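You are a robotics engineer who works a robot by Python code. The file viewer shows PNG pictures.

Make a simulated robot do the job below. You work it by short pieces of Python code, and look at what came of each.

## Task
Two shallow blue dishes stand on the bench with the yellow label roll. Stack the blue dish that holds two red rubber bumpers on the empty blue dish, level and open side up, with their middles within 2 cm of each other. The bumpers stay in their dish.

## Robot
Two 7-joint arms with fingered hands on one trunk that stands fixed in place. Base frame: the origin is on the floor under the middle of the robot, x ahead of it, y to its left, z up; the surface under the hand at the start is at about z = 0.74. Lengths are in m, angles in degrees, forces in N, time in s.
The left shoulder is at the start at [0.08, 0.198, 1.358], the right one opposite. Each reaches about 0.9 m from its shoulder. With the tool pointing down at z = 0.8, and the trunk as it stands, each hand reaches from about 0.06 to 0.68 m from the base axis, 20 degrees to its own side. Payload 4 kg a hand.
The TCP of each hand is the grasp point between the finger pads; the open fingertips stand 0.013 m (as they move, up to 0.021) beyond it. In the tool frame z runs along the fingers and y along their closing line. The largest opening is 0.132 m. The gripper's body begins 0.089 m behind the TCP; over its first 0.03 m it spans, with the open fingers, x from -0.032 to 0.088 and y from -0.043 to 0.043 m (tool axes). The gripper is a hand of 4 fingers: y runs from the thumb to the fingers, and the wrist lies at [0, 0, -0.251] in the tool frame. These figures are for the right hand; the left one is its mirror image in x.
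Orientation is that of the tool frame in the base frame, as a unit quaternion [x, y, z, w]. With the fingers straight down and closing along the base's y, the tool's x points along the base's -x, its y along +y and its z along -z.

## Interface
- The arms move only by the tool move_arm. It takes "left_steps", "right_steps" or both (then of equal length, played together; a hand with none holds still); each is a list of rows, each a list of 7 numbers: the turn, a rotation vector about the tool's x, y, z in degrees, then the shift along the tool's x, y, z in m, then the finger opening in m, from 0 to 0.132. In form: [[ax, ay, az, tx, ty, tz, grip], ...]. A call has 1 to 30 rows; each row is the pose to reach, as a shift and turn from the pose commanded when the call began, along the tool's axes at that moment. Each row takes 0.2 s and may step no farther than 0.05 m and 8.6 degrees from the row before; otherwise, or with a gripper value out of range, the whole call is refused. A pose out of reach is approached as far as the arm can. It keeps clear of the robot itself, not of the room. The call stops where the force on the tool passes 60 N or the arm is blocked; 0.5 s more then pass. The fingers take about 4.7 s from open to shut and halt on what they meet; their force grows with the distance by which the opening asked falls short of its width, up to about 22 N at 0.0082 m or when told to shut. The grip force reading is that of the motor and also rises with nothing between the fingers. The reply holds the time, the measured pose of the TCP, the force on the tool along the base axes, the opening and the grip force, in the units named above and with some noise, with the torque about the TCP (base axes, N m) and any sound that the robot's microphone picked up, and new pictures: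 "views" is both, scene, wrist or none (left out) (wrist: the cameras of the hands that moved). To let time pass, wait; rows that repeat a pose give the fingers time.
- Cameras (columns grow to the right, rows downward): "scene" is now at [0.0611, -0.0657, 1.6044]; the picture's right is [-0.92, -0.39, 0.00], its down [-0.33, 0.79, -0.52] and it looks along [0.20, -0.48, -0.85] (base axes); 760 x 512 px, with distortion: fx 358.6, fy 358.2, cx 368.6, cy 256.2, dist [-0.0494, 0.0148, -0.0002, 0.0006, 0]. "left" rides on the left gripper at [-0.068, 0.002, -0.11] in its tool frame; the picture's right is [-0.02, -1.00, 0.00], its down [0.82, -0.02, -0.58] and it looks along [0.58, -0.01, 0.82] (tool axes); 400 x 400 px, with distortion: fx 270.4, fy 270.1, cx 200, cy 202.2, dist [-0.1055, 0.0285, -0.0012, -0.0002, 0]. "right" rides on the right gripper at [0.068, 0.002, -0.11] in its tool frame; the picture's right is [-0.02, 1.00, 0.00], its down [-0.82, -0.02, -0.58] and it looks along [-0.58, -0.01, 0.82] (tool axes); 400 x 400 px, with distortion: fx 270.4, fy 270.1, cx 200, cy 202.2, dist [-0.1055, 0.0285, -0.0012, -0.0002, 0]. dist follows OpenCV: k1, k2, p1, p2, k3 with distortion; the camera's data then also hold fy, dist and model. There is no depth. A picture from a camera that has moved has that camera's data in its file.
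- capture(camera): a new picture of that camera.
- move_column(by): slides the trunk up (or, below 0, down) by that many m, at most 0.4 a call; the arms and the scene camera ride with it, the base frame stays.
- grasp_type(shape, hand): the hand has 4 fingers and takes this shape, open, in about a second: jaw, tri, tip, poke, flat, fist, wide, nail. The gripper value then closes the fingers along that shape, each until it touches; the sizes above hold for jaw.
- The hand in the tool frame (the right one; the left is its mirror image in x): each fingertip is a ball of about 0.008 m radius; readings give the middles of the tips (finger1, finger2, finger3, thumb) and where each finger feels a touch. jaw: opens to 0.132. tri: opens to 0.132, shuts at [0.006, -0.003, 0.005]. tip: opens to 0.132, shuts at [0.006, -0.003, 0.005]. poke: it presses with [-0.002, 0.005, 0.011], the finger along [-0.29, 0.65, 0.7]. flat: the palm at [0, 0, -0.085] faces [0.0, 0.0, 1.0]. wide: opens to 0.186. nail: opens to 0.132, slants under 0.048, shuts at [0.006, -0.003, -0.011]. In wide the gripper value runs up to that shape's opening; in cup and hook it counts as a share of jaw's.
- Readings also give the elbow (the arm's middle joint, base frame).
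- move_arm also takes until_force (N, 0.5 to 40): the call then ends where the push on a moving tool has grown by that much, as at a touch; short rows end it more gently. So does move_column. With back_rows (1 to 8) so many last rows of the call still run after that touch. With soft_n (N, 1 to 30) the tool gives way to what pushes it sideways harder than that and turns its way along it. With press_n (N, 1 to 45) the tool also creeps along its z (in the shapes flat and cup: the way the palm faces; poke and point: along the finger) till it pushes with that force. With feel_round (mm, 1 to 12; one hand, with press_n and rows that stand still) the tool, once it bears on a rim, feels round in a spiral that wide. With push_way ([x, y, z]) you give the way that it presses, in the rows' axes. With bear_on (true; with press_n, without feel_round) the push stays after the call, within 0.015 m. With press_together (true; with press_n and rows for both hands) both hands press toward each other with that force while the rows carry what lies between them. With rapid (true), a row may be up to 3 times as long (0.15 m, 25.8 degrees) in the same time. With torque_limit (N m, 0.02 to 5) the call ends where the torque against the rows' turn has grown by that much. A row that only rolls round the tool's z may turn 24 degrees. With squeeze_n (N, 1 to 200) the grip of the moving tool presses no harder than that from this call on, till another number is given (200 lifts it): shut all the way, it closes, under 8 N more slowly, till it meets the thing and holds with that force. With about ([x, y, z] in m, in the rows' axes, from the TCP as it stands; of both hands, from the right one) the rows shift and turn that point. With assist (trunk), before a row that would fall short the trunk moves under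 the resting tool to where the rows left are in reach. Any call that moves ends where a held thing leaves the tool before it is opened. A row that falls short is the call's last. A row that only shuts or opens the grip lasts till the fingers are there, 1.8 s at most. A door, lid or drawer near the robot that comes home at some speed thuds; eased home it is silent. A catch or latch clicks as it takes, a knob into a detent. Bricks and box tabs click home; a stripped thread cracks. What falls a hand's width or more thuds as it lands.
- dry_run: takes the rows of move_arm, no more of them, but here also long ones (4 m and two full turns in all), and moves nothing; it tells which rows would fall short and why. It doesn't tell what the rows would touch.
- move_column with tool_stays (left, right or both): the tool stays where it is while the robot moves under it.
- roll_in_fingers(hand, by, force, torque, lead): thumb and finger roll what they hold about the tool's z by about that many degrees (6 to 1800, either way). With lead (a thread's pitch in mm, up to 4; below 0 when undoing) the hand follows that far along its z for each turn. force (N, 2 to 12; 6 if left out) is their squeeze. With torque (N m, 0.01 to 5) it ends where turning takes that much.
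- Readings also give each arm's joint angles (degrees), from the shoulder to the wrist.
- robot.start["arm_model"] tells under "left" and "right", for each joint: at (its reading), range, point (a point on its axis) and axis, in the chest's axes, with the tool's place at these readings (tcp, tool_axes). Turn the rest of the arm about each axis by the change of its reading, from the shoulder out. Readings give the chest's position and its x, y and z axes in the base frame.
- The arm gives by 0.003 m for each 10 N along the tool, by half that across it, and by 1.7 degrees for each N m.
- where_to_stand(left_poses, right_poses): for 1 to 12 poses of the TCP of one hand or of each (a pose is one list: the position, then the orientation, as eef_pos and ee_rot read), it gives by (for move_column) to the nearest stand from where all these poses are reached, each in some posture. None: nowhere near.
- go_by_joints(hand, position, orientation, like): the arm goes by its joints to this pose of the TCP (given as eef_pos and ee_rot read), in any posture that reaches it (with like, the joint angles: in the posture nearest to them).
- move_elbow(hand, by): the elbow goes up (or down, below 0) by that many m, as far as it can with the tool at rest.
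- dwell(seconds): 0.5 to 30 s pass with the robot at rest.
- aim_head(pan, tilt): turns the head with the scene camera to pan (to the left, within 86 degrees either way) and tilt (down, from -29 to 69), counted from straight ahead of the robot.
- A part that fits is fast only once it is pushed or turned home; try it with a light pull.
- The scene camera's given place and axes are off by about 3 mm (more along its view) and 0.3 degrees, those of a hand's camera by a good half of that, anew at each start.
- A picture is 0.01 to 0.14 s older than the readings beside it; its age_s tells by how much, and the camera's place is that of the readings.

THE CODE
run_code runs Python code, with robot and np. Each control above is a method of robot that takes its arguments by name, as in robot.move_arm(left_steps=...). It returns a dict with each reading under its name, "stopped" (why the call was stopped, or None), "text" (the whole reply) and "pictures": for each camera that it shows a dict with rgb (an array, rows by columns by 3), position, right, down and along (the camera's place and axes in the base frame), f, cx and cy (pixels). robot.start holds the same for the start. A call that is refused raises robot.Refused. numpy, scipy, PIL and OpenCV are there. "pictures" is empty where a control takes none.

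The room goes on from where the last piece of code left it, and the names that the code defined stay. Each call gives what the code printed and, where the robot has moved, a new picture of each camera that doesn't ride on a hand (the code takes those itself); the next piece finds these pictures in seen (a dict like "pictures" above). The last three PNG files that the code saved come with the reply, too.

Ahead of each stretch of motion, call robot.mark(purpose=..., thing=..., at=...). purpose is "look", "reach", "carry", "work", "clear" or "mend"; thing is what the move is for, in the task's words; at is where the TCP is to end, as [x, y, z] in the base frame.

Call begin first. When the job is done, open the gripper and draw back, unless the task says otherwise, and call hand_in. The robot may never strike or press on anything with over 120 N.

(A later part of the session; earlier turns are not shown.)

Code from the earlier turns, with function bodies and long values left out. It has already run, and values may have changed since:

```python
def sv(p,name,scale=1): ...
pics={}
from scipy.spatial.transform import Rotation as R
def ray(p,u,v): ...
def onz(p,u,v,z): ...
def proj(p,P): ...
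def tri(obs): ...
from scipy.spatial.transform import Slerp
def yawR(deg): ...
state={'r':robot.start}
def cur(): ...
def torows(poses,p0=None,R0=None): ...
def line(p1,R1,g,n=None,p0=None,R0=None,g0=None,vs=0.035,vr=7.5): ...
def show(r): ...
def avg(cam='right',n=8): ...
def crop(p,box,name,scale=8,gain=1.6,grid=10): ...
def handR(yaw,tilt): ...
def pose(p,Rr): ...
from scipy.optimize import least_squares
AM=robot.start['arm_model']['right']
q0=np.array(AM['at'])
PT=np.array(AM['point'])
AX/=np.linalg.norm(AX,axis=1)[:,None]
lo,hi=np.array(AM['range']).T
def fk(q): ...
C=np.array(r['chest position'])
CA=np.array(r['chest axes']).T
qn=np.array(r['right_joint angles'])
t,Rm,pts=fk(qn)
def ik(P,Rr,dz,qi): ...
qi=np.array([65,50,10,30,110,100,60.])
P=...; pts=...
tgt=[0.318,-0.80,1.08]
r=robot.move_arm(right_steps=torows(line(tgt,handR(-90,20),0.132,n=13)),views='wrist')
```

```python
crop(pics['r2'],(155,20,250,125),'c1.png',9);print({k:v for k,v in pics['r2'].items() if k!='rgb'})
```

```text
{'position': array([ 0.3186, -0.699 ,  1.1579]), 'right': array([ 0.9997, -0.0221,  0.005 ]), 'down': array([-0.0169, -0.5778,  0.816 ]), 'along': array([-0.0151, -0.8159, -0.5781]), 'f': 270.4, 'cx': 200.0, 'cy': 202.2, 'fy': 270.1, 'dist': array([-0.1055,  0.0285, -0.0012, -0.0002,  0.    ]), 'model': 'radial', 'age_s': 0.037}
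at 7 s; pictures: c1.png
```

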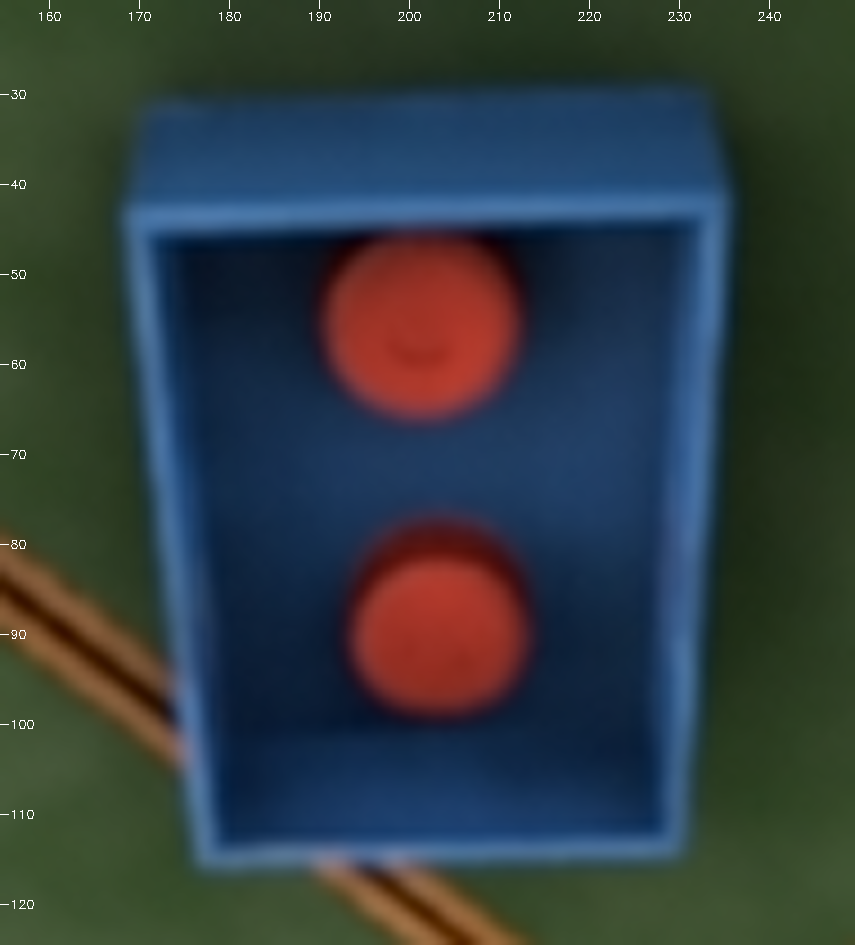

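```python
p1,p2=pics['r1'],pics['r2']
o1=[(234.6,309.3),(280.3,305.8),(276.7,336.5),(236.7,339.2),(233.3,293.5),(275.5,290)]
o2=[(168.3,42.5),(235.8,41),(230.6,114.6),(176.5,116.1),(170.3,30.8),(233,29.2)]
for a,b in zip(o1,o2): print(tri([(p1,*a),(p2,*b)]))
```

```text
(array([ 0.273 , -0.8618,  0.7763]), [np.float64(0.0009164115108182041), np.float64(0.0009164115108182528)])
(array([ 0.3648, -0.8615,  0.7768]), [np.float64(0.0005849113823677759), np.float64(0.0005849113823678034)])
(array([ 0.365 , -0.9802,  0.7801]), [np.float64(0.0004971110606573628), np.float64(0.0004971110606574056)])
(array([ 0.2739, -0.9826,  0.7781]), [np.float64(0.0006830637247808204), np.float64(0.0006830637247808716)])
(array([ 0.2736, -0.8611,  0.7385]), [np.float64(0.0006225369262134071), np.float64(0.0006225369262134783)])
(array([ 0.3637, -0.8612,  0.7382]), [np.float64(0.0011014976053230637), np.float64(0.0011014976053231337)])
at 7 s; pictures: none, as the robot has not moved
```

```python
robot.mark(purpose="reach",thing="blue dish that holds two red rubber bumpers",at=[0.317,-0.80,0.843])
r=robot.move_column(by=-0.235)
show(r);print(r['left_eef_pos'],r['left_ft_force'])
pics['r3']=avg(); sv(pics['r3'],'r3.png',2)
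crop(pics['r3'],(110,120,290,300),'c1.png',5)
```

```text
stopped None
time: 10.5
right_eef_pos: [0.3171, -0.8003, 0.843]
right_ee_rot: [0.696, 0.698, -0.121, 0.12]
right_ft_force: [-0.3, 1.0, -0.4]
right_moment: [0.03, 0.0, 0.0]
right_finger_gap: 0.132
right_finger_force: 0.1
right_shape: jaw
right_fingertips: [[0.0176, 0.0745, 0.0044], [-0.0178, 0.0736, 0.0055], [-0.0177, -0.0736, 0.005], [0.0184, -0.0737, 0.005]]
right_joint angles: [65.6, 37.1, 40.8, 36.4, 132.0, 118.4, 72.2]
right_elbow: [0.1934, -0.4463, 0.9902]
trunk travel left (down, up): [-0.535, 0.305]
chest position: [0.0029, -0.0031, 1.1243]
head pan, tilt: [-67.0, 58.4]
[0.6427, -0.0928, 0.8183] [-1.3, 0.6, -0.2]
at 10 s; pictures: scene, r3.png, c1.png
```

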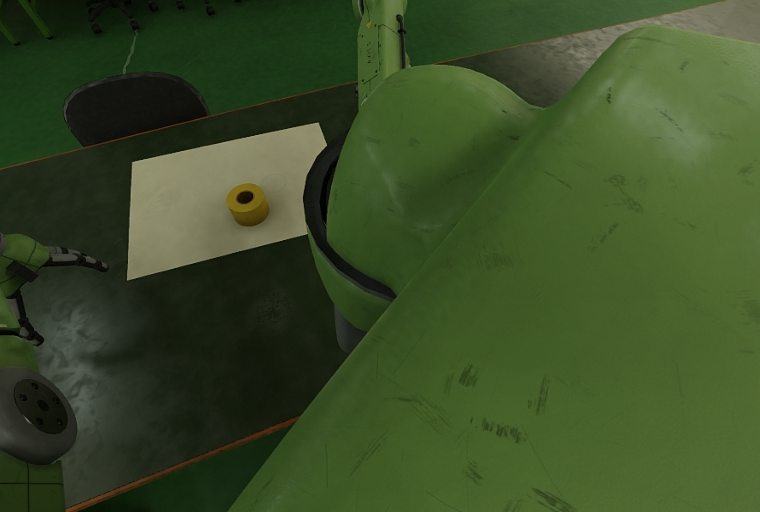

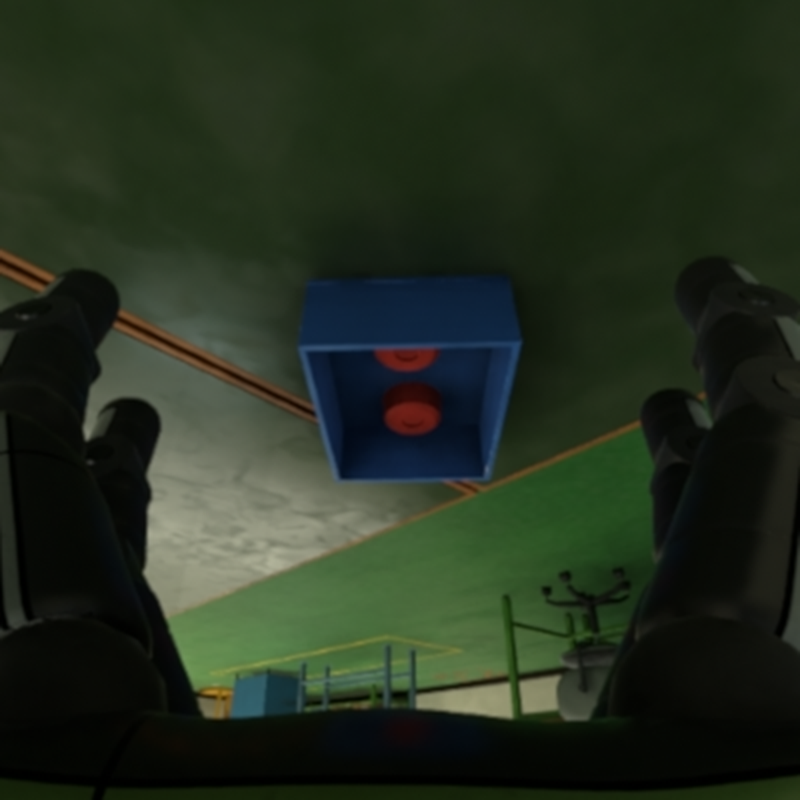

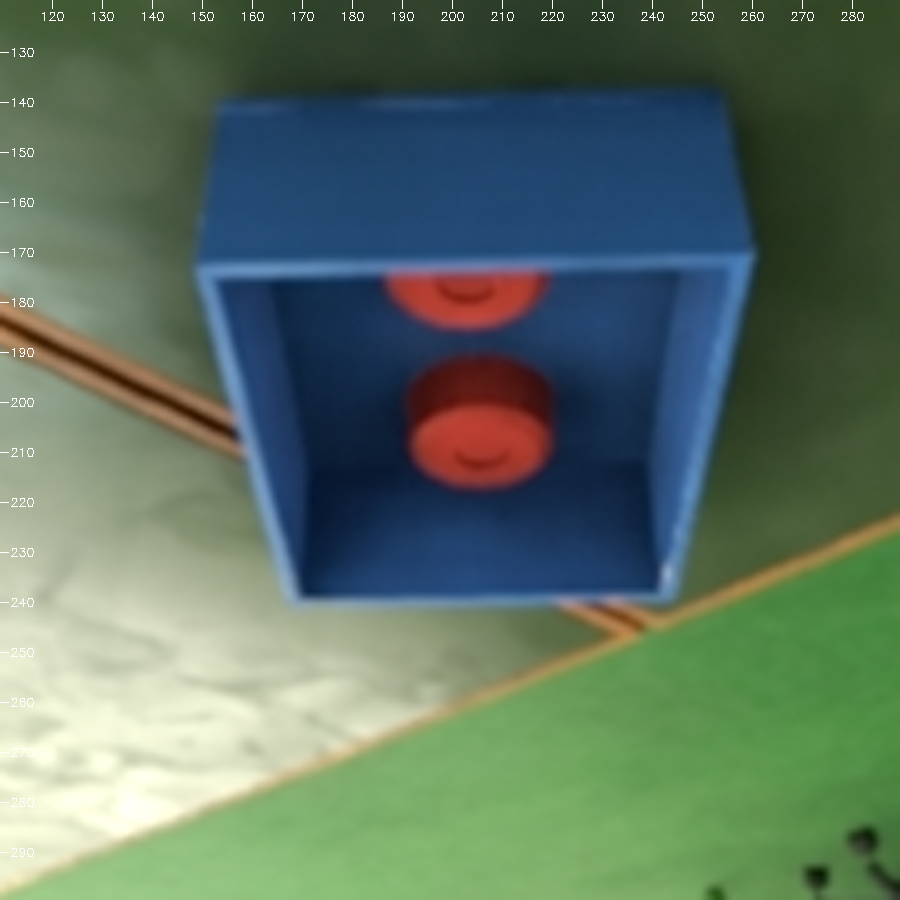

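```python
p3=pics['r3']
o3=[(148.8,172.2),(260.4,169.8),(244.7,239.8),(167.3,240.7),(153,139.3),(254,136.8)]
for a,b,c in zip(o1,o2,o3): print(tri([(p1,*a),(p2,*b),(p3,*c)])[0],tri([(p2,*b),(p3,*c)]))
G=np.array([0.319,-0.912,0.7655]);RG=handR(-90,33)
def bez(P0,P1,P2,R0,R1,g0,g1,n,rf=1.0):
    t=np.arange(1,n+1)/n; s=0.4*t+0.6*(3*t*t-2*t**3)
    sl=Slerp([0,1],R.concatenate([R0,R1]))
    return [((1-a)**2*np.asarray(P0)+2*a*(1-a)*np.asarray(P1)+a*a*np.asarray(P2),sl(min(a/rf,1)),g0+(g1-g0)*b) for a,b in zip(s,t)]
P0,R0=cur()
for tl,y in [(30,-0.905),(30,-0.912),(33,-0.912),(33,-0.92),(35,-0.92)]:
    ps=bez(P0,[0.319,-0.89,0.82],[0.319,y,0.7655],R0,handR(-90,tl),0.132,0.118,10,0.8)
    print(tl,y,robot.dry_run(right_steps=torows(ps))['text'])
```

```text
[ 0.2731 -0.8619  0.7763] (array([ 0.2738, -0.8611,  0.7773]), [np.float64(0.00024527521824803687), np.float64(0.0002452752182480465)])
[ 0.3646 -0.8617  0.7766] (array([ 0.3648, -0.8619,  0.7761]), [np.float64(0.0006276208921996008), np.float64(0.0006276208921996762)])
[ 0.365  -0.9809  0.7792] (array([ 0.3653, -0.9815,  0.7784]), [np.float64(0.00045806740201821266), np.float64(0.0004580674020182944)])
[ 0.2739 -0.983   0.7775] (array([ 0.2741, -0.9832,  0.7771]), [np.float64(0.0003557710968748763), np.float64(0.00035577109687482344)])
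[ 0.2735 -0.861   0.7385] (array([ 0.2737, -0.861 ,  0.7381]), [np.float64(0.0005054022792694914), np.float64(0.0005054022792695505)])
[ 0.3637 -0.8611  0.738 ] (array([ 0.3645, -0.8619,  0.7364]), [np.float64(0.000498588707746151), np.float64(0.0004985887077462309)])
30 -0.905 every row is in reach
right fingertips at the last pose, as now bent (base frame): [[0.393, -0.892, 0.753], [0.393, -0.923, 0.771], [0.245, -0.923, 0.771], [0.245, -0.892, 0.752]]
30 -0.912 every row is in reach
right fingertips at the last pose, as now bent (base frame): [[0.393, -0.899, 0.753], [0.393, -0.93, 0.771], [0.245, -0.93, 0.771], [0.245, -0.899, 0.753]]
33 -0.912 every row is in reach
right fingertips at the last pose, as now bent (base frame): [[0.393, -0.899, 0.752], [0.393, -0.93, 0.772], [0.245, -0.929, 0.772], [0.245, -0.899, 0.752]]
33 -0.92 every row is in reach
right fingertips at the last pose, as now bent (base frame): [[0.393, -0.907, 0.752], [0.393, -0.938, 0.772], [0.245, -0.937, 0.772], [0.245, -0.907, 0.752]]
35 -0.92 every row is in reach
right fingertips at the last pose, as now bent (base frame): [[0.393, -0.908, 0.752], [0.393, -0.937, 0.773], [0.245, -0.937, 0.772], [0.245, -0.908, 0.751]]
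at 10 s; pictures: scene
```

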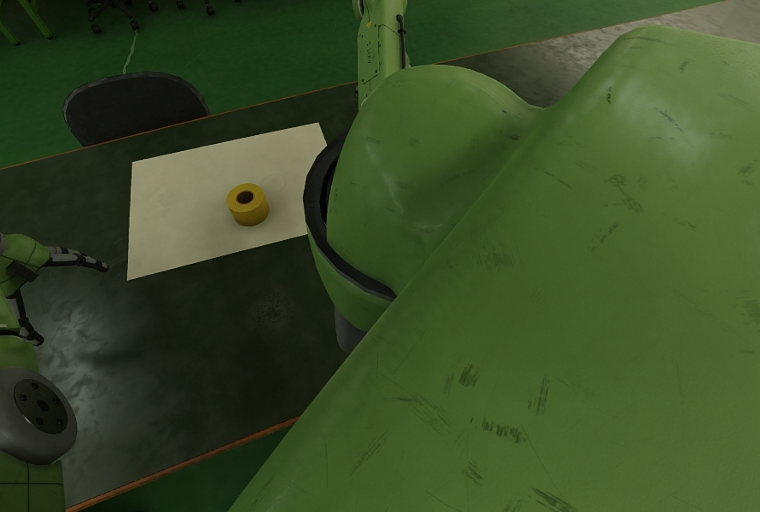

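```python
G=np.array([0.3193,-0.912,0.766]);RG=handR(-89.8,30)
P0,R0=cur()
ps=bez(P0,[0.3193,-0.89,0.82],G,R0,RG,0.132,0.112,10,0.8)
robot.mark(purpose="reach",thing="blue dish that holds two red rubber bumpers",at=G.tolist())
r=robot.move_arm(right_steps=torows(ps),views='wrist')
show(r)
Pc,Rc=cur();print(Pc+Rc.apply(r['right_fingertips']),(RG.inv()*Rc).as_rotvec(degrees=True))
pics['r4']=avg(); sv(pics['r4'],'r4.png',2)
```

```text
stopped None
time: 13.4
right_eef_pos: [0.3203, -0.9127, 0.7648]
right_ee_rot: [0.681, 0.684, -0.183, 0.187]
right_ft_force: [-0.4, 0.0, -0.2]
right_moment: [0.01, 0.01, -0.01]
right_finger_gap: 0.1121
right_finger_force: 0.1
right_shape: jaw
right_fingertips: [[0.0184, 0.0637, 0.0052], [-0.0174, 0.0637, 0.0046], [-0.0182, -0.0648, 0.0047], [0.0181, -0.0631, 0.0051]]
right_joint angles: [68.0, 73.6, -4.4, 15.4, 149.1, 66.5, 98.3]
right_elbow: [0.2053, -0.5048, 1.0485]
right joints allow a turn about the tool's z of: [0.0, 0.0]
trunk travel left (down, up): [-0.535, 0.305]
chest position: [0.0022, -0.0042, 1.1246]
head pan, tilt: [-67.0, 58.4]
[[ 0.384  -0.8991  0.7513]
 [ 0.3841 -0.9297  0.7699]
 [ 0.2556 -0.9311  0.7697]
 [ 0.2572 -0.9     0.751 ]] [-0.2755 -0.333   0.022 ]
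at 13 s; pictures: scene, r4.png
```

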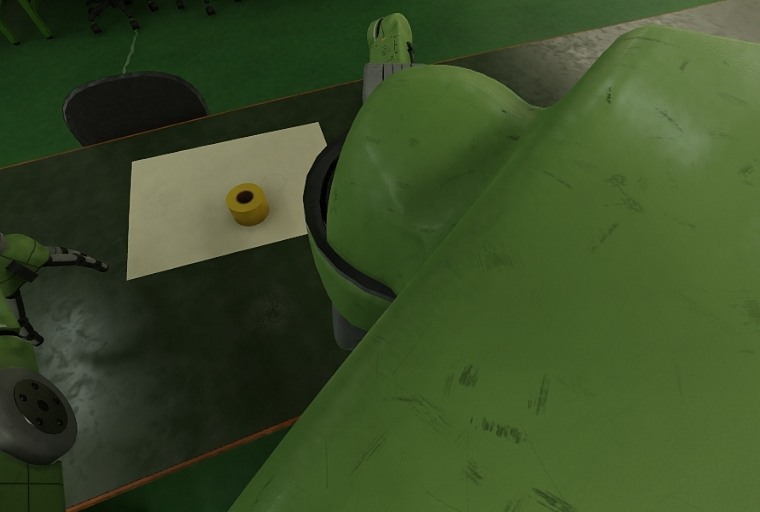

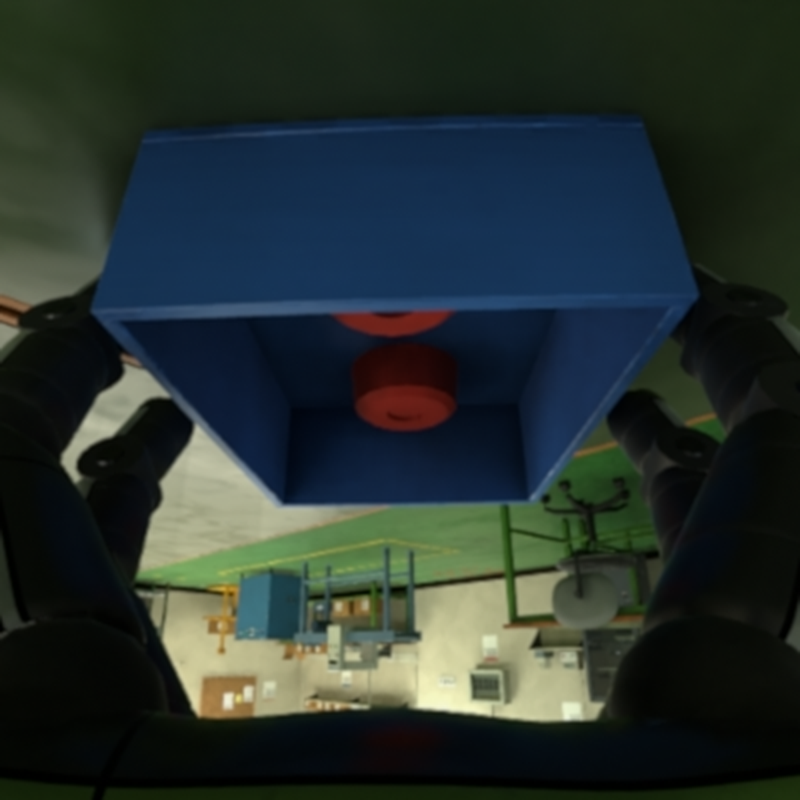

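```python
robot.mark(purpose="reach",thing="blue dish that holds two red rubber bumpers",at=G.tolist())
r=robot.move_arm(right_steps=[[0,0,0,0,0,0,0.075]],squeeze_n=12,views='wrist')
show(r)
Pc,Rc=cur();print(Pc+Rc.apply(r['right_fingertips']))
pics['r5']=avg(); sv(pics['r5'],'r5.png',2)
crop(pics['r5'],(30,40,370,270),'c1.png',4,grid=20)
Pg,Rg=Pc,Rc
```

```text
stopped None
time: 14.8
right_eef_pos: [0.3208, -0.9125, 0.7645]
right_ee_rot: [0.681, 0.684, -0.183, 0.187]
right_ft_force: [0.1, 0.5, -0.3]
right_mean force: [0.02, -0.13, -0.01]
right_moment: [0.02, -0.03, 0.0]
right_finger_gap: 0.0847
right_finger_force: 12.4
right_shape: jaw
right_fingertips: [[0.0177, 0.0483, 0.0048], [-0.0174, 0.0485, 0.005], [-0.0173, -0.0518, 0.0054], [0.0189, -0.0532, 0.0057]]
right_touch: [[0.018, 0.0413, 0.0055], [-0.0192, 0.0427, 0.005], [-0.0177, -0.0469, 0.005], [0.0194, -0.0478, 0.0057]]
right_joint angles: [67.9, 73.8, -4.7, 15.5, 149.1, 66.4, 98.3]
right_elbow: [0.2053, -0.5048, 1.0485]
right joints allow a turn about the tool's z of: [0.0, 0.0]
trunk travel left (down, up): [-0.535, 0.305]
chest position: [0.0024, -0.0042, 1.1246]
head pan, tilt: [-67.0, 58.4]
[[ 0.3691 -0.8994  0.7516]
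 [ 0.3694 -0.9298  0.7692]
 [ 0.2691 -0.9304  0.7684]
 [ 0.2676 -0.8994  0.7498]]
at 15 s; pictures: scene, r5.png, c1.png
```

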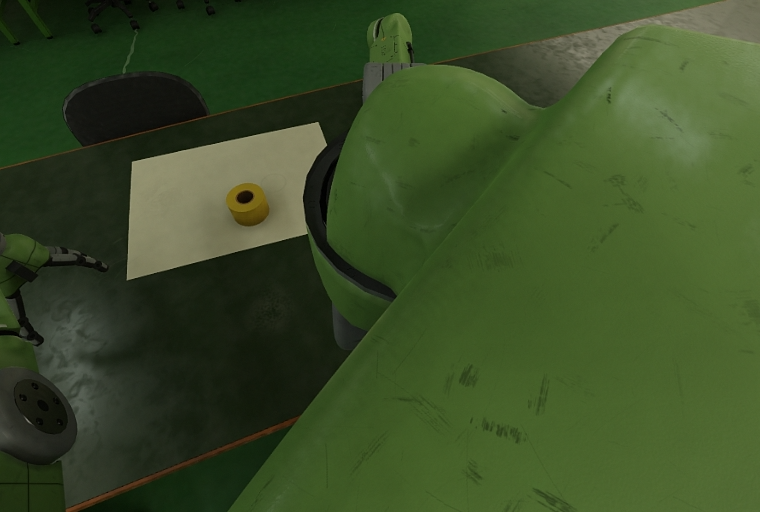

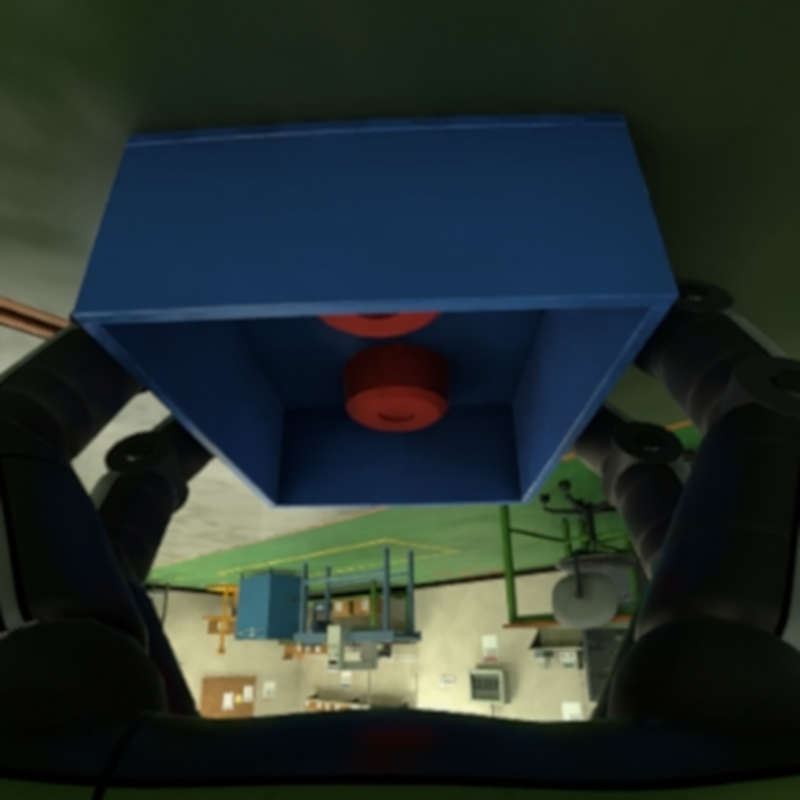

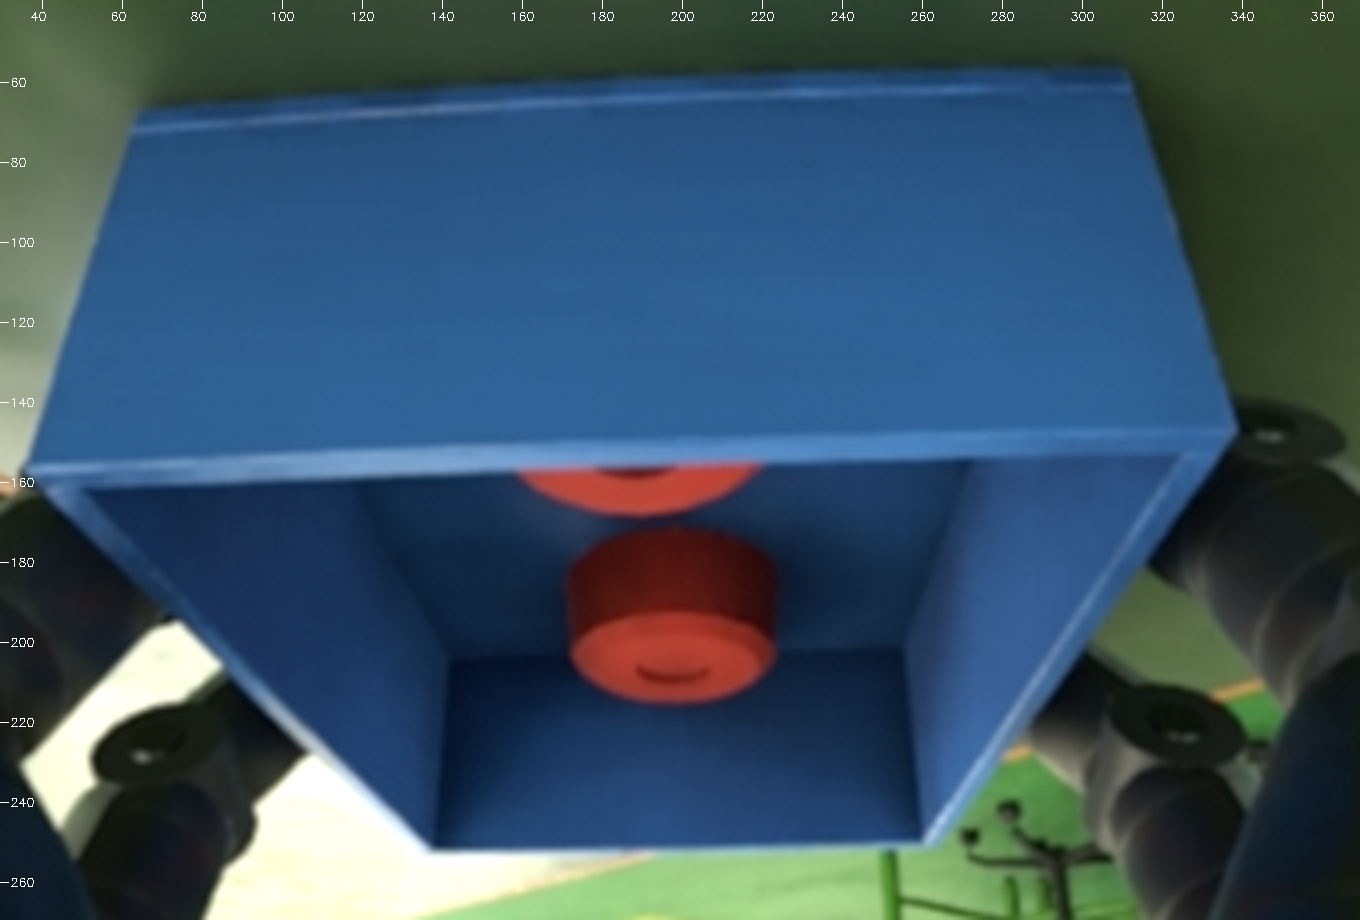

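```python
p5=pics['r5']
L,W,H=0.12,0.09,0.038
def corners(x,L=L,W=W,H=H):
    # dish frame: x along length, y along width, origin bottom middle; order: top(near-right,near-left,far-left,far-right), bottom same
    c=np.array([[-L/2,-W/2,H],[-L/2,W/2,H],[L/2,W/2,H],[L/2,-W/2,H],[-L/2,-W/2,0],[-L/2,W/2,0],[L/2,W/2,0],[L/2,-W/2,0]])
    return R.from_euler('xyz',x[3:6],degrees=True).apply(c)+x[:3]
o5=np.array([(36,156.3),(338.5,146.3),(262.3,250.8),(136,252.7),(64.3,66.3),(311.3,56)])
def f(x):
    return (proj(p5,corners(np.r_[x[:6]],x[6],W,x[7])[:6])-o5).ravel()
s_=least_squares(f,[0.319,-0.922,0.739,0,0,-90,L,H]);print(s_.x,s_.fun.round(1))
def f(x):
    return (proj(p5,corners(np.r_[x[:3],0,0,x[3]],x[4],W,x[5])[:6])-o5).ravel()
s_=least_squares(f,[0.319,-0.922,0.739,-90,L,H]);print(s_.x,s_.fun.round(1));xA=s_.x
oB=np.array([(9,115.3),(94,144.3),(86,193),(83.5,156.3)])
def f(x):
    c=corners(np.r_[x[:2],0.7385,0,0,x[2]],x[3],x[4],x[5]); return (proj(p1,c[[5,6,7,2]])-oB).ravel()
s_=least_squares(f,[0.02,-0.51,-28,L,W,H]);print(s_.x,s_.fun.round(1));xB=s_.x
for yaw in [-118.4,-115]:
    d=np.array([np.cos(np.radians(yaw)),np.sin(np.radians(yaw)),0])
    P=np.array([xB[0],xB[1],0.803])-0.01*d
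    print(robot.where_to_stand(right_poses=[pose(P,handR(yaw,30)),pose(P+[0,0,0.05],handR(yaw,30)),pose(P+[0,0,0.09],handR(yaw,30))])['text'])
    for dz in [0.03,0,-0.05,-0.1]:
        for h in [0,0.05,0.1]:
            q,e,pts=ik(P+[0,0,h],handR(yaw,30),dz,np.array([84,-54,46,90,139,64,116.]));print(yaw,dz,h,q.round(0),round(e,1),pts[3].round(3))
```

```text
[  0.3172  -0.9228   0.739    0.0791   0.4007 -89.4077   0.1238   0.0396] [ 0.2 -0.3  0.   0.3  0.3 -0.3  0.2  0.4 -0.4 -0.2 -0.2  0.2]
[  0.3172  -0.9223   0.7393 -89.4452   0.1222   0.0398] [ 0.2 -0.5  0.1 -0.1  0.8  0.1 -0.5  1.  -0.  -0.1 -0.5  0.3]
[  0.0191  -0.5123 -27.7465   0.1196   0.0886   0.0409] [-0.1  0.3  0.1 -0.5 -0.4 -0.1  0.3  0.2]
by: 0.0
-118.4 0.03 0 [ 89. -48.  45.  83. 145.  64. 109.] 0.0 [ 0.077 -0.099  1.109]
-118.4 0.03 0.05 [ 89. -54.  51.  90. 144.  72. 104.] 0.0 [ 0.077 -0.09   1.122]
-118.4 0.03 0.1 [ 89. -59.  57.  95. 141.  81.  99.] 0.0 [ 0.077 -0.086  1.135]
-118.4 0 0 [ 89. -52.  49.  87. 144.  69. 106.] 0.0 [ 0.077 -0.093  1.087]
-118.4 0 0.05 [ 89. -57.  55.  93. 142.  77. 101.] 0.0 [ 0.077 -0.087  1.1  ]
-118.4 0 0.1 [ 89. -61.  62.  98. 140.  86.  96.] 0.0 [ 0.077 -0.086  1.113]
-118.4 -0.05 0 [ 89. -57.  55.  93. 142.  77. 101.] 0.0 [ 0.077 -0.087  1.05 ]
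-118.4 -0.05 0.05 [ 89. -61.  62.  98. 140.  86.  96.] 0.0 [ 0.077 -0.086  1.063]
-118.4 -0.05 0.1 [ 89. -64.  67. 103. 137.  96.  90.] 0.0 [ 0.077 -0.09   1.071]
-118.4 -0.1 0 [ 89. -61.  62.  98. 140.  86.  96.] 0.0 [ 0.077 -0.086  1.013]
-118.4 -0.1 0.05 [ 89. -64.  67. 103. 137.  96.  90.] 0.0 [ 0.077 -0.09   1.021]
-118.4 -0.1 0.1 [ 89. -64.  71. 108. 131. 107.  83.] 0.0 [ 0.077 -0.101  1.024]
by: 0.1
-115 0.03 0 [ 91. -49.  45.  84. 148.  62. 104.] 0.0 [ 0.081 -0.096  1.11 ]
-115 0.03 0.05 [ 91. -54.  51.  90. 147.  70.  99.] 0.0 [ 0.081 -0.087  1.123]
-115 0.03 0.1 [ 91. -59.  57.  96. 145.  79.  94.] 0.0 [ 0.081 -0.083  1.136]
-115 0 0 [ 91. -52.  49.  88. 148.  67. 101.] 0.0 [ 0.081 -0.09   1.088]
-115 0 0.05 [ 91. -57.  55.  94. 146.  75.  96.] 0.0 [ 0.081 -0.084  1.101]
-115 0 0.1 [ 91. -62.  61.  99. 143.  84.  91.] 0.0 [ 0.081 -0.082  1.114]
-115 -0.05 0 [ 91. -57.  55.  94. 146.  75.  96.] 0.0 [ 0.081 -0.084  1.051]
-115 -0.05 0.05 [ 91. -62.  61.  99. 143.  84.  91.] 0.0 [ 0.081 -0.082  1.064]
-115 -0.05 0.1 [ 91. -64.  65. 105. 140.  94.  85.] 0.0 [ 0.081 -0.086  1.07 ]
-115 -0.1 0 [ 91. -62.  61.  99. 143.  84.  91.] 0.0 [ 0.081 -0.082  1.014]
-115 -0.1 0.05 [ 91. -64.  65. 105. 140.  94.  85.] 0.0 [ 0.081 -0.086  1.02 ]
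-115 -0.1 0.1 [ 91. -64.  69. 110. 135. 106.  78.] 0.0 [ 0.081 -0.098  1.023]
at 15 s; pictures: scene
```

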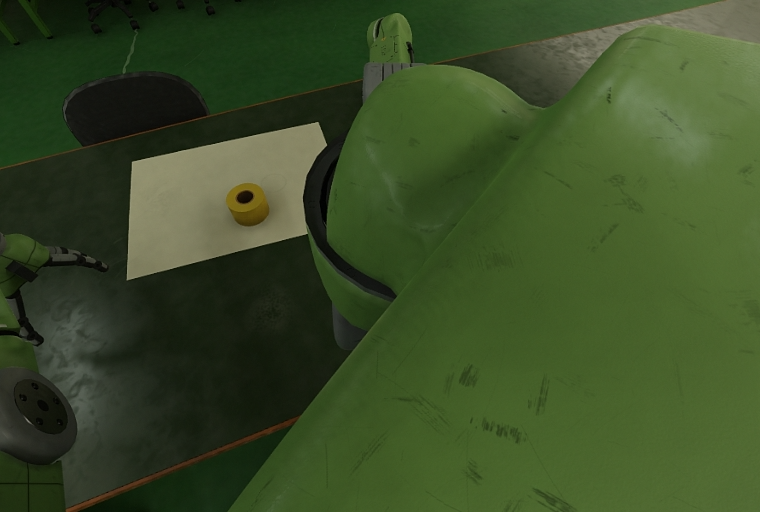

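```python
Acen_t=Rg.inv().apply(xA[:3]-Pg)   # bottom middle of the held dish, tool frame
yawA=xA[3]
print(Acen_t)
def tcp_for(cen,yaw):
    Rr=R.from_euler('z',yaw-yawA,degrees=True)*Rg
    return np.asarray(cen)-Rr.apply(Acen_t),Rr
Pp,Rp=tcp_for([xB[0],xB[1],xA[2]+0.04],xB[2]-90);print(Pp)
P0,R0=cur()
for up in [0.15,0.2]:
    e=Pp+[0,0,0.045-up]
    ps=bez(P0,[0.10,-0.68,P0[2]-0.02],e,R0,Rp,0.075,0.075,20,0.8)+line(Pp-[0,0,up+0.005],Rp,0.075,n=3,p0=e,R0=Rp)+line(Pp+[0,0,0.11-up],Rp,0.075,n=4,p0=Pp-[0,0,up],R0=Rp)
    print(up,robot.dry_run(right_steps=torows(ps))['text'])
```

```text
[ 0.0043 -0.0038  0.0267]
[ 0.0269 -0.5054  0.8045]
0.15 every row is in reach
right fingertips at the last pose, as now bent (base frame): [[0.076, -0.515, 0.755], [0.061, -0.542, 0.773], [-0.027, -0.495, 0.772], [-0.014, -0.468, 0.753]]
0.2 every row is in reach
right fingertips at the last pose, as now bent (base frame): [[0.076, -0.515, 0.705], [0.061, -0.542, 0.723], [-0.027, -0.495, 0.722], [-0.014, -0.467, 0.703]]
at 15 s; pictures: scene
```

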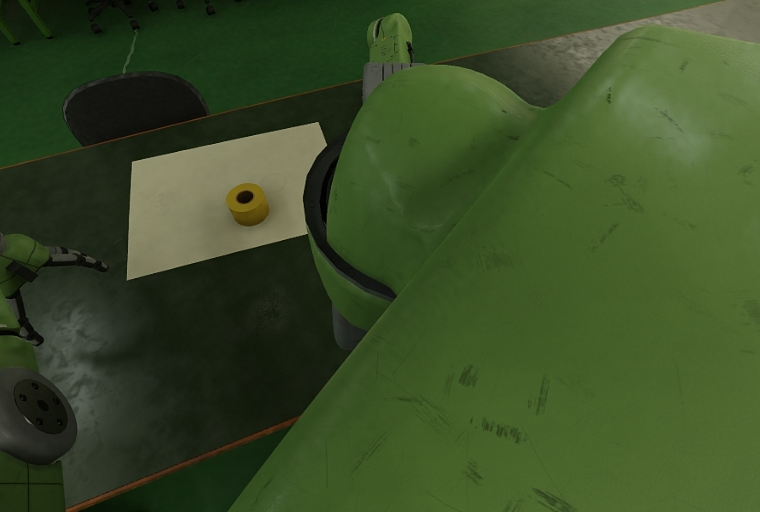

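```python
robot.mark(purpose="carry",thing="blue dish that holds two red rubber bumpers",at=(Pg+[0,0,0.17]).tolist())
r=robot.move_column(by=0.17)
show(r)
pics['r6']=avg(); sv(pics['r6'],'r6.png',2)
```

```text
stopped None
time: 17.4
right_eef_pos: [0.3199, -0.9117, 0.9354]
right_ee_rot: [0.682, 0.684, -0.183, 0.185]
right_ft_force: [0.2, 0.1, -0.3]
right_moment: [0.02, -0.02, 0.0]
right_finger_gap: 0.0848
right_finger_force: 11.8
right_shape: jaw
right_fingertips: [[0.0177, 0.0483, 0.0048], [-0.0174, 0.0485, 0.005], [-0.0173, -0.0518, 0.0054], [0.0189, -0.0532, 0.0057]]
right_touch: [[0.0187, 0.0424, 0.0046], [-0.0178, 0.0427, 0.0053], [-0.0186, -0.047, 0.0048], [0.019, -0.0485, 0.0051]]
right_joint angles: [68.0, 73.1, -4.6, 16.3, 149.0, 66.8, 98.1]
right_elbow: [0.2022, -0.5047, 1.2192]
trunk travel left (down, up): [-0.705, 0.135]
chest position: [0.0033, -0.0038, 1.2944]
head pan, tilt: [-67.0, 58.4]
at 17 s; pictures: scene, r6.png
```

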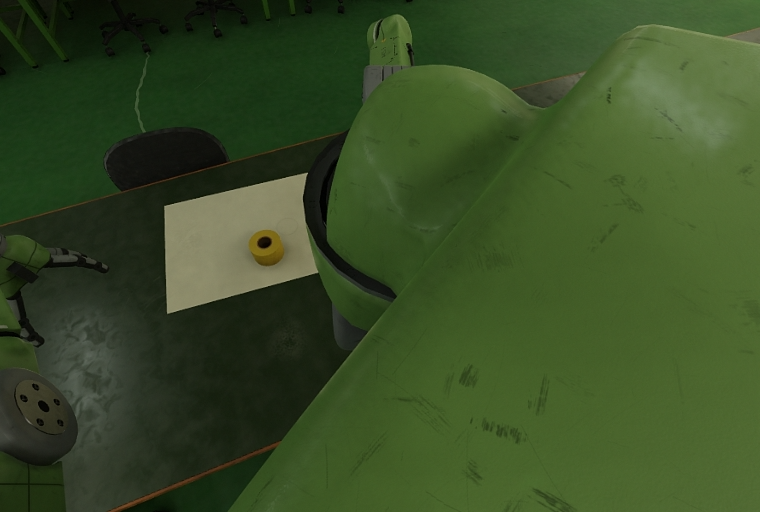

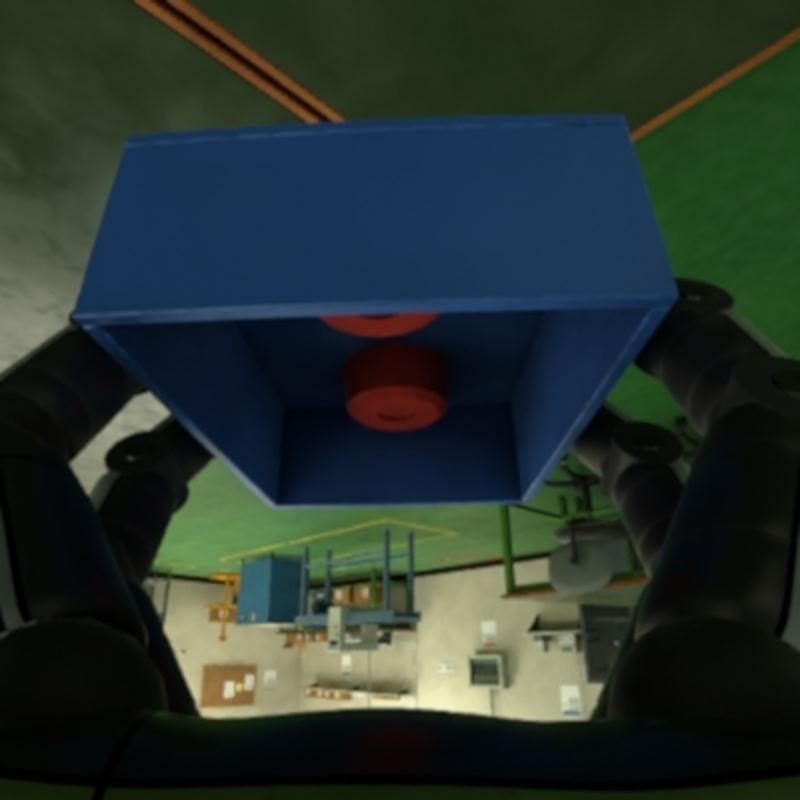

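```python
P0,R0=cur()
e=Pp+[0,0,0.04]
ps=bez(P0,[0.09,-0.63,0.925],e,R0,Rp,0.075,0.075,22,0.85)
rows=torows(ps)
d=robot.dry_run(right_steps=rows);print(d['text'])
assert 'every row is in reach' in d['text']
robot.mark(purpose="carry",thing="blue dish that holds two red rubber bumpers",at=e.tolist())
r=robot.move_arm(right_steps=rows,views='wrist')
show(r)
pics['r7']=avg(); sv(pics['r7'],'r7.png',2)
crop(pics['r7'],(0,0,400,180),'c1.png',4,grid=20)
print(proj(pics['r7'],corners(np.r_[xB[:2],0.739,0,0,xB[2]],0.12,0.09,0.04)))
```

```text
every row is in reach
right fingertips at the last pose, as now bent (base frame): [[0.076, -0.515, 0.83], [0.061, -0.542, 0.849], [-0.027, -0.495, 0.848], [-0.013, -0.468, 0.829]]
stopped None
time: 22.2
right_eef_pos: [0.0262, -0.502, 0.8425]
right_ee_rot: [0.829, 0.495, -0.224, 0.136]
right_ft_force: [1.1, -0.3, -1.3]
right_moment: [0.03, 0.03, -0.01]
right_finger_gap: 0.0848
right_finger_force: 12.2
right_shape: jaw
right_fingertips: [[0.0177, 0.0483, 0.0048], [-0.0174, 0.0485, 0.005], [-0.0173, -0.0518, 0.0054], [0.0189, -0.0532, 0.0057]]
right_touch: [[0.018, 0.0426, 0.0051], [-0.0187, 0.0435, 0.0051], [-0.0178, -0.0473, 0.0049], [0.0188, -0.0483, 0.0051]]
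right_joint angles: [89.0, -37.3, 23.6, 123.9, 135.1, 100.0, 86.8]
right_elbow: [0.079, -0.091, 0.9896]
right joints allow a turn about the tool's z of: [80.0, -270.0]
trunk travel left (down, up): [-0.705, 0.135]
chest position: [0.0023, -0.0009, 1.2945]
head pan, tilt: [-67.0, 58.4]
[[121.7067 150.8985]
 [ 71.1577  46.544 ]
 [315.4018  36.9301]
 [275.9443 146.1092]
 [127.0796 112.0091]
 [ 86.2952   2.0041]
 [299.2357  -6.9607]
 [269.0723 107.2333]]
at 22 s; pictures: scene, r7.png, c1.png
```

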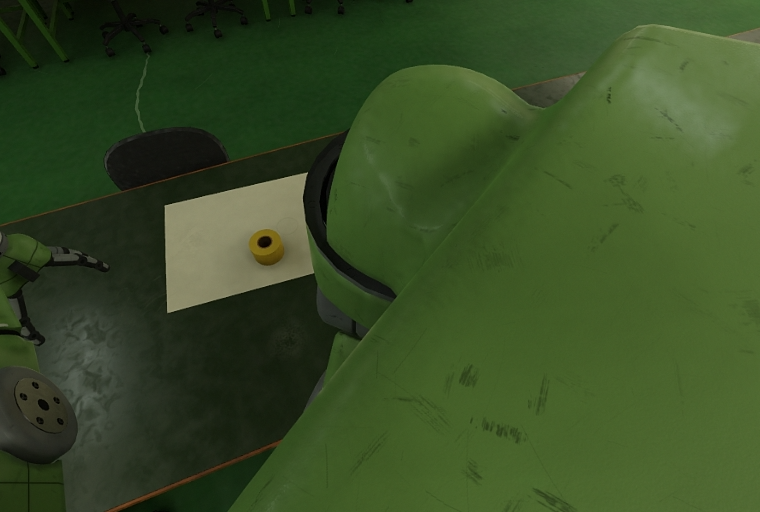

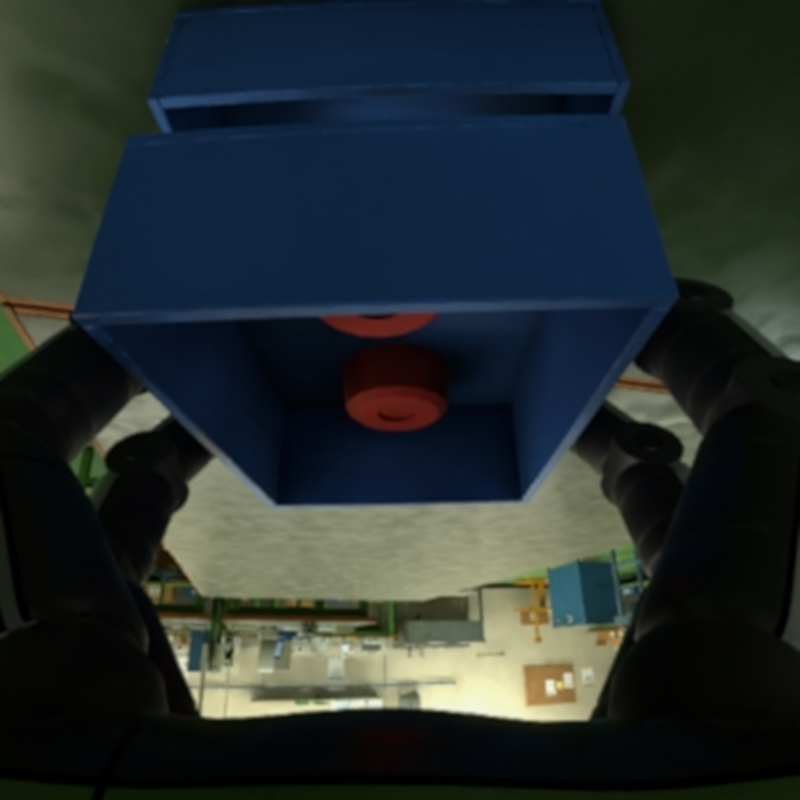

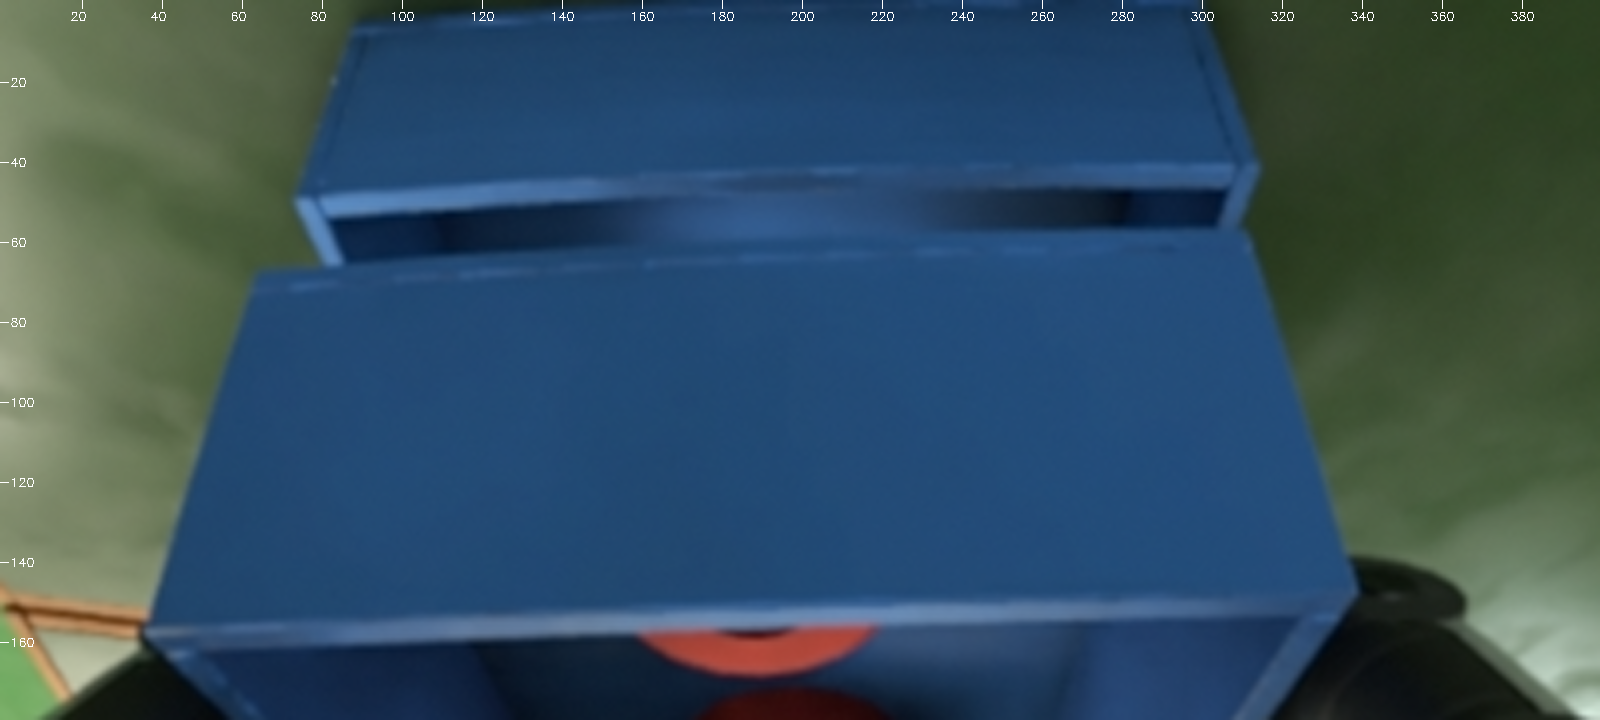

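```python
p7=pics['r7']
oB7=np.array([(73.3,49.2),(314.3,40.2),(88,5)])
def f(x):
    c=corners(np.r_[x[:3],0,0,x[3]],x[4],x[5],x[6])
    return np.r_[(proj(p1,c[[5,6,7,2]])-oB).ravel()*0.7,(proj(p7,c[[1,2,5]])-oB7).ravel()]
s_=least_squares(f,[0.02,-0.51,0.739,-28,L,W,0.04]);print(s_.x,s_.fun.round(1));xB2=s_.x
def f(x):
    c=corners(np.r_[x[:3],0,0,x[3]],0.12,0.09,0.04)
    return (proj(p7,c[[1,2,5]])-oB7).ravel()
s_=least_squares(f,[0.02,-0.51,0.739,-28]);print(s_.x,s_.fun.round(1))
Pc,Rc=cur();print('held bottom middle',Pc+Rc.apply(Acen_t),'up',(Rc*Rg.inv()).apply([0,0,1]),(Rp.inv()*Rc).as_rotvec(degrees=True),e-Pc)
```

```text
[  0.0192  -0.5124   0.7393 -27.7577   0.1193   0.0873   0.04  ] [-0.1  0.7 -0.1  0.1 -0.4 -0.1  0.2  0.5 -0.1  0.1 -0.  -0.2  0.  -0.2]
[  0.0183  -0.514    0.7386 -27.8244] [ 0.   0.1 -0.  -0.   0.  -0.1]
held bottom middle [ 0.0183 -0.5088  0.8173] up [0.0008 0.0002 1.    ] [ 0.1709 -0.0365  0.2209] [ 0.0007 -0.0034  0.002 ]
at 22 s; pictures: none, as the robot has not moved
```

```python
Bc=np.array([0.0189,-0.5129,0.779])
Pp,Rp=tcp_for(Bc,-117.7)
P0,R0=cur()
e=Pp+[0,0,0.005]
ps=bez(P0,[e[0],e[1],0.5*(P0[2]+e[2])],e,R0,Rp,0.075,0.075,7)
ps+=[(e-[0,0,0.0012*k],Rp,0.075) for k in range(1,9)]
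robot.mark(purpose="carry",thing="blue dish that holds two red rubber bumpers",at=Pp.tolist())
r=robot.move_arm(right_steps=torows(ps),until_force=2.5,views='wrist')
show(r)
Pc,Rc=cur();print('held bottom middle',Pc+Rc.apply(Acen_t),'up',(Rc*Rg.inv()).apply([0,0,1]))
pics['r8']=avg(); sv(pics['r8'],'r8.png',2)
```

```text
stopped stopped in row 15 (right hand): the force on the tool changed by as much as was asked; the commanded pose now lies on the row's line, as far along as the tool got
time: 25.8
right_eef_pos: [0.0284, -0.5088, 0.8049]
right_ee_rot: [0.827, 0.498, -0.222, 0.136]
right_ft_force: [0.1, -0.2, -0.4]
right_moment: [-0.01, -0.05, -0.02]
right_finger_gap: 0.0847
right_finger_force: 11.6
right_shape: jaw
right_fingertips: [[0.0177, 0.0483, 0.0048], [-0.0174, 0.0485, 0.005], [-0.0173, -0.0518, 0.0054], [0.0189, -0.0532, 0.0057]]
right_touch: [[0.0178, 0.0414, 0.0055], [-0.019, 0.0428, 0.0046], [-0.0177, -0.0468, 0.0048], [0.0182, -0.0479, 0.0047]]
right_joint angles: [88.7, -35.2, 19.2, 119.5, 138.4, 91.7, 91.8]
right_elbow: [0.0757, -0.0915, 0.9876]
right joints allow a turn about the tool's z of: [80.0, -270.0]
trunk travel left (down, up): [-0.704, 0.136]
chest position: [0.0024, -0.0011, 1.2945]
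head pan, tilt: [-67.0, 58.4]
stopped in row 15 (right hand): the force on the tool changed by as much as was asked; the commanded pose now lies on the row's line, as far along as the tool got
held bottom middle [ 0.0206 -0.5156  0.7796] up [-0.0008 -0.0025  1.    ]
at 26 s; pictures: scene, r8.png
```

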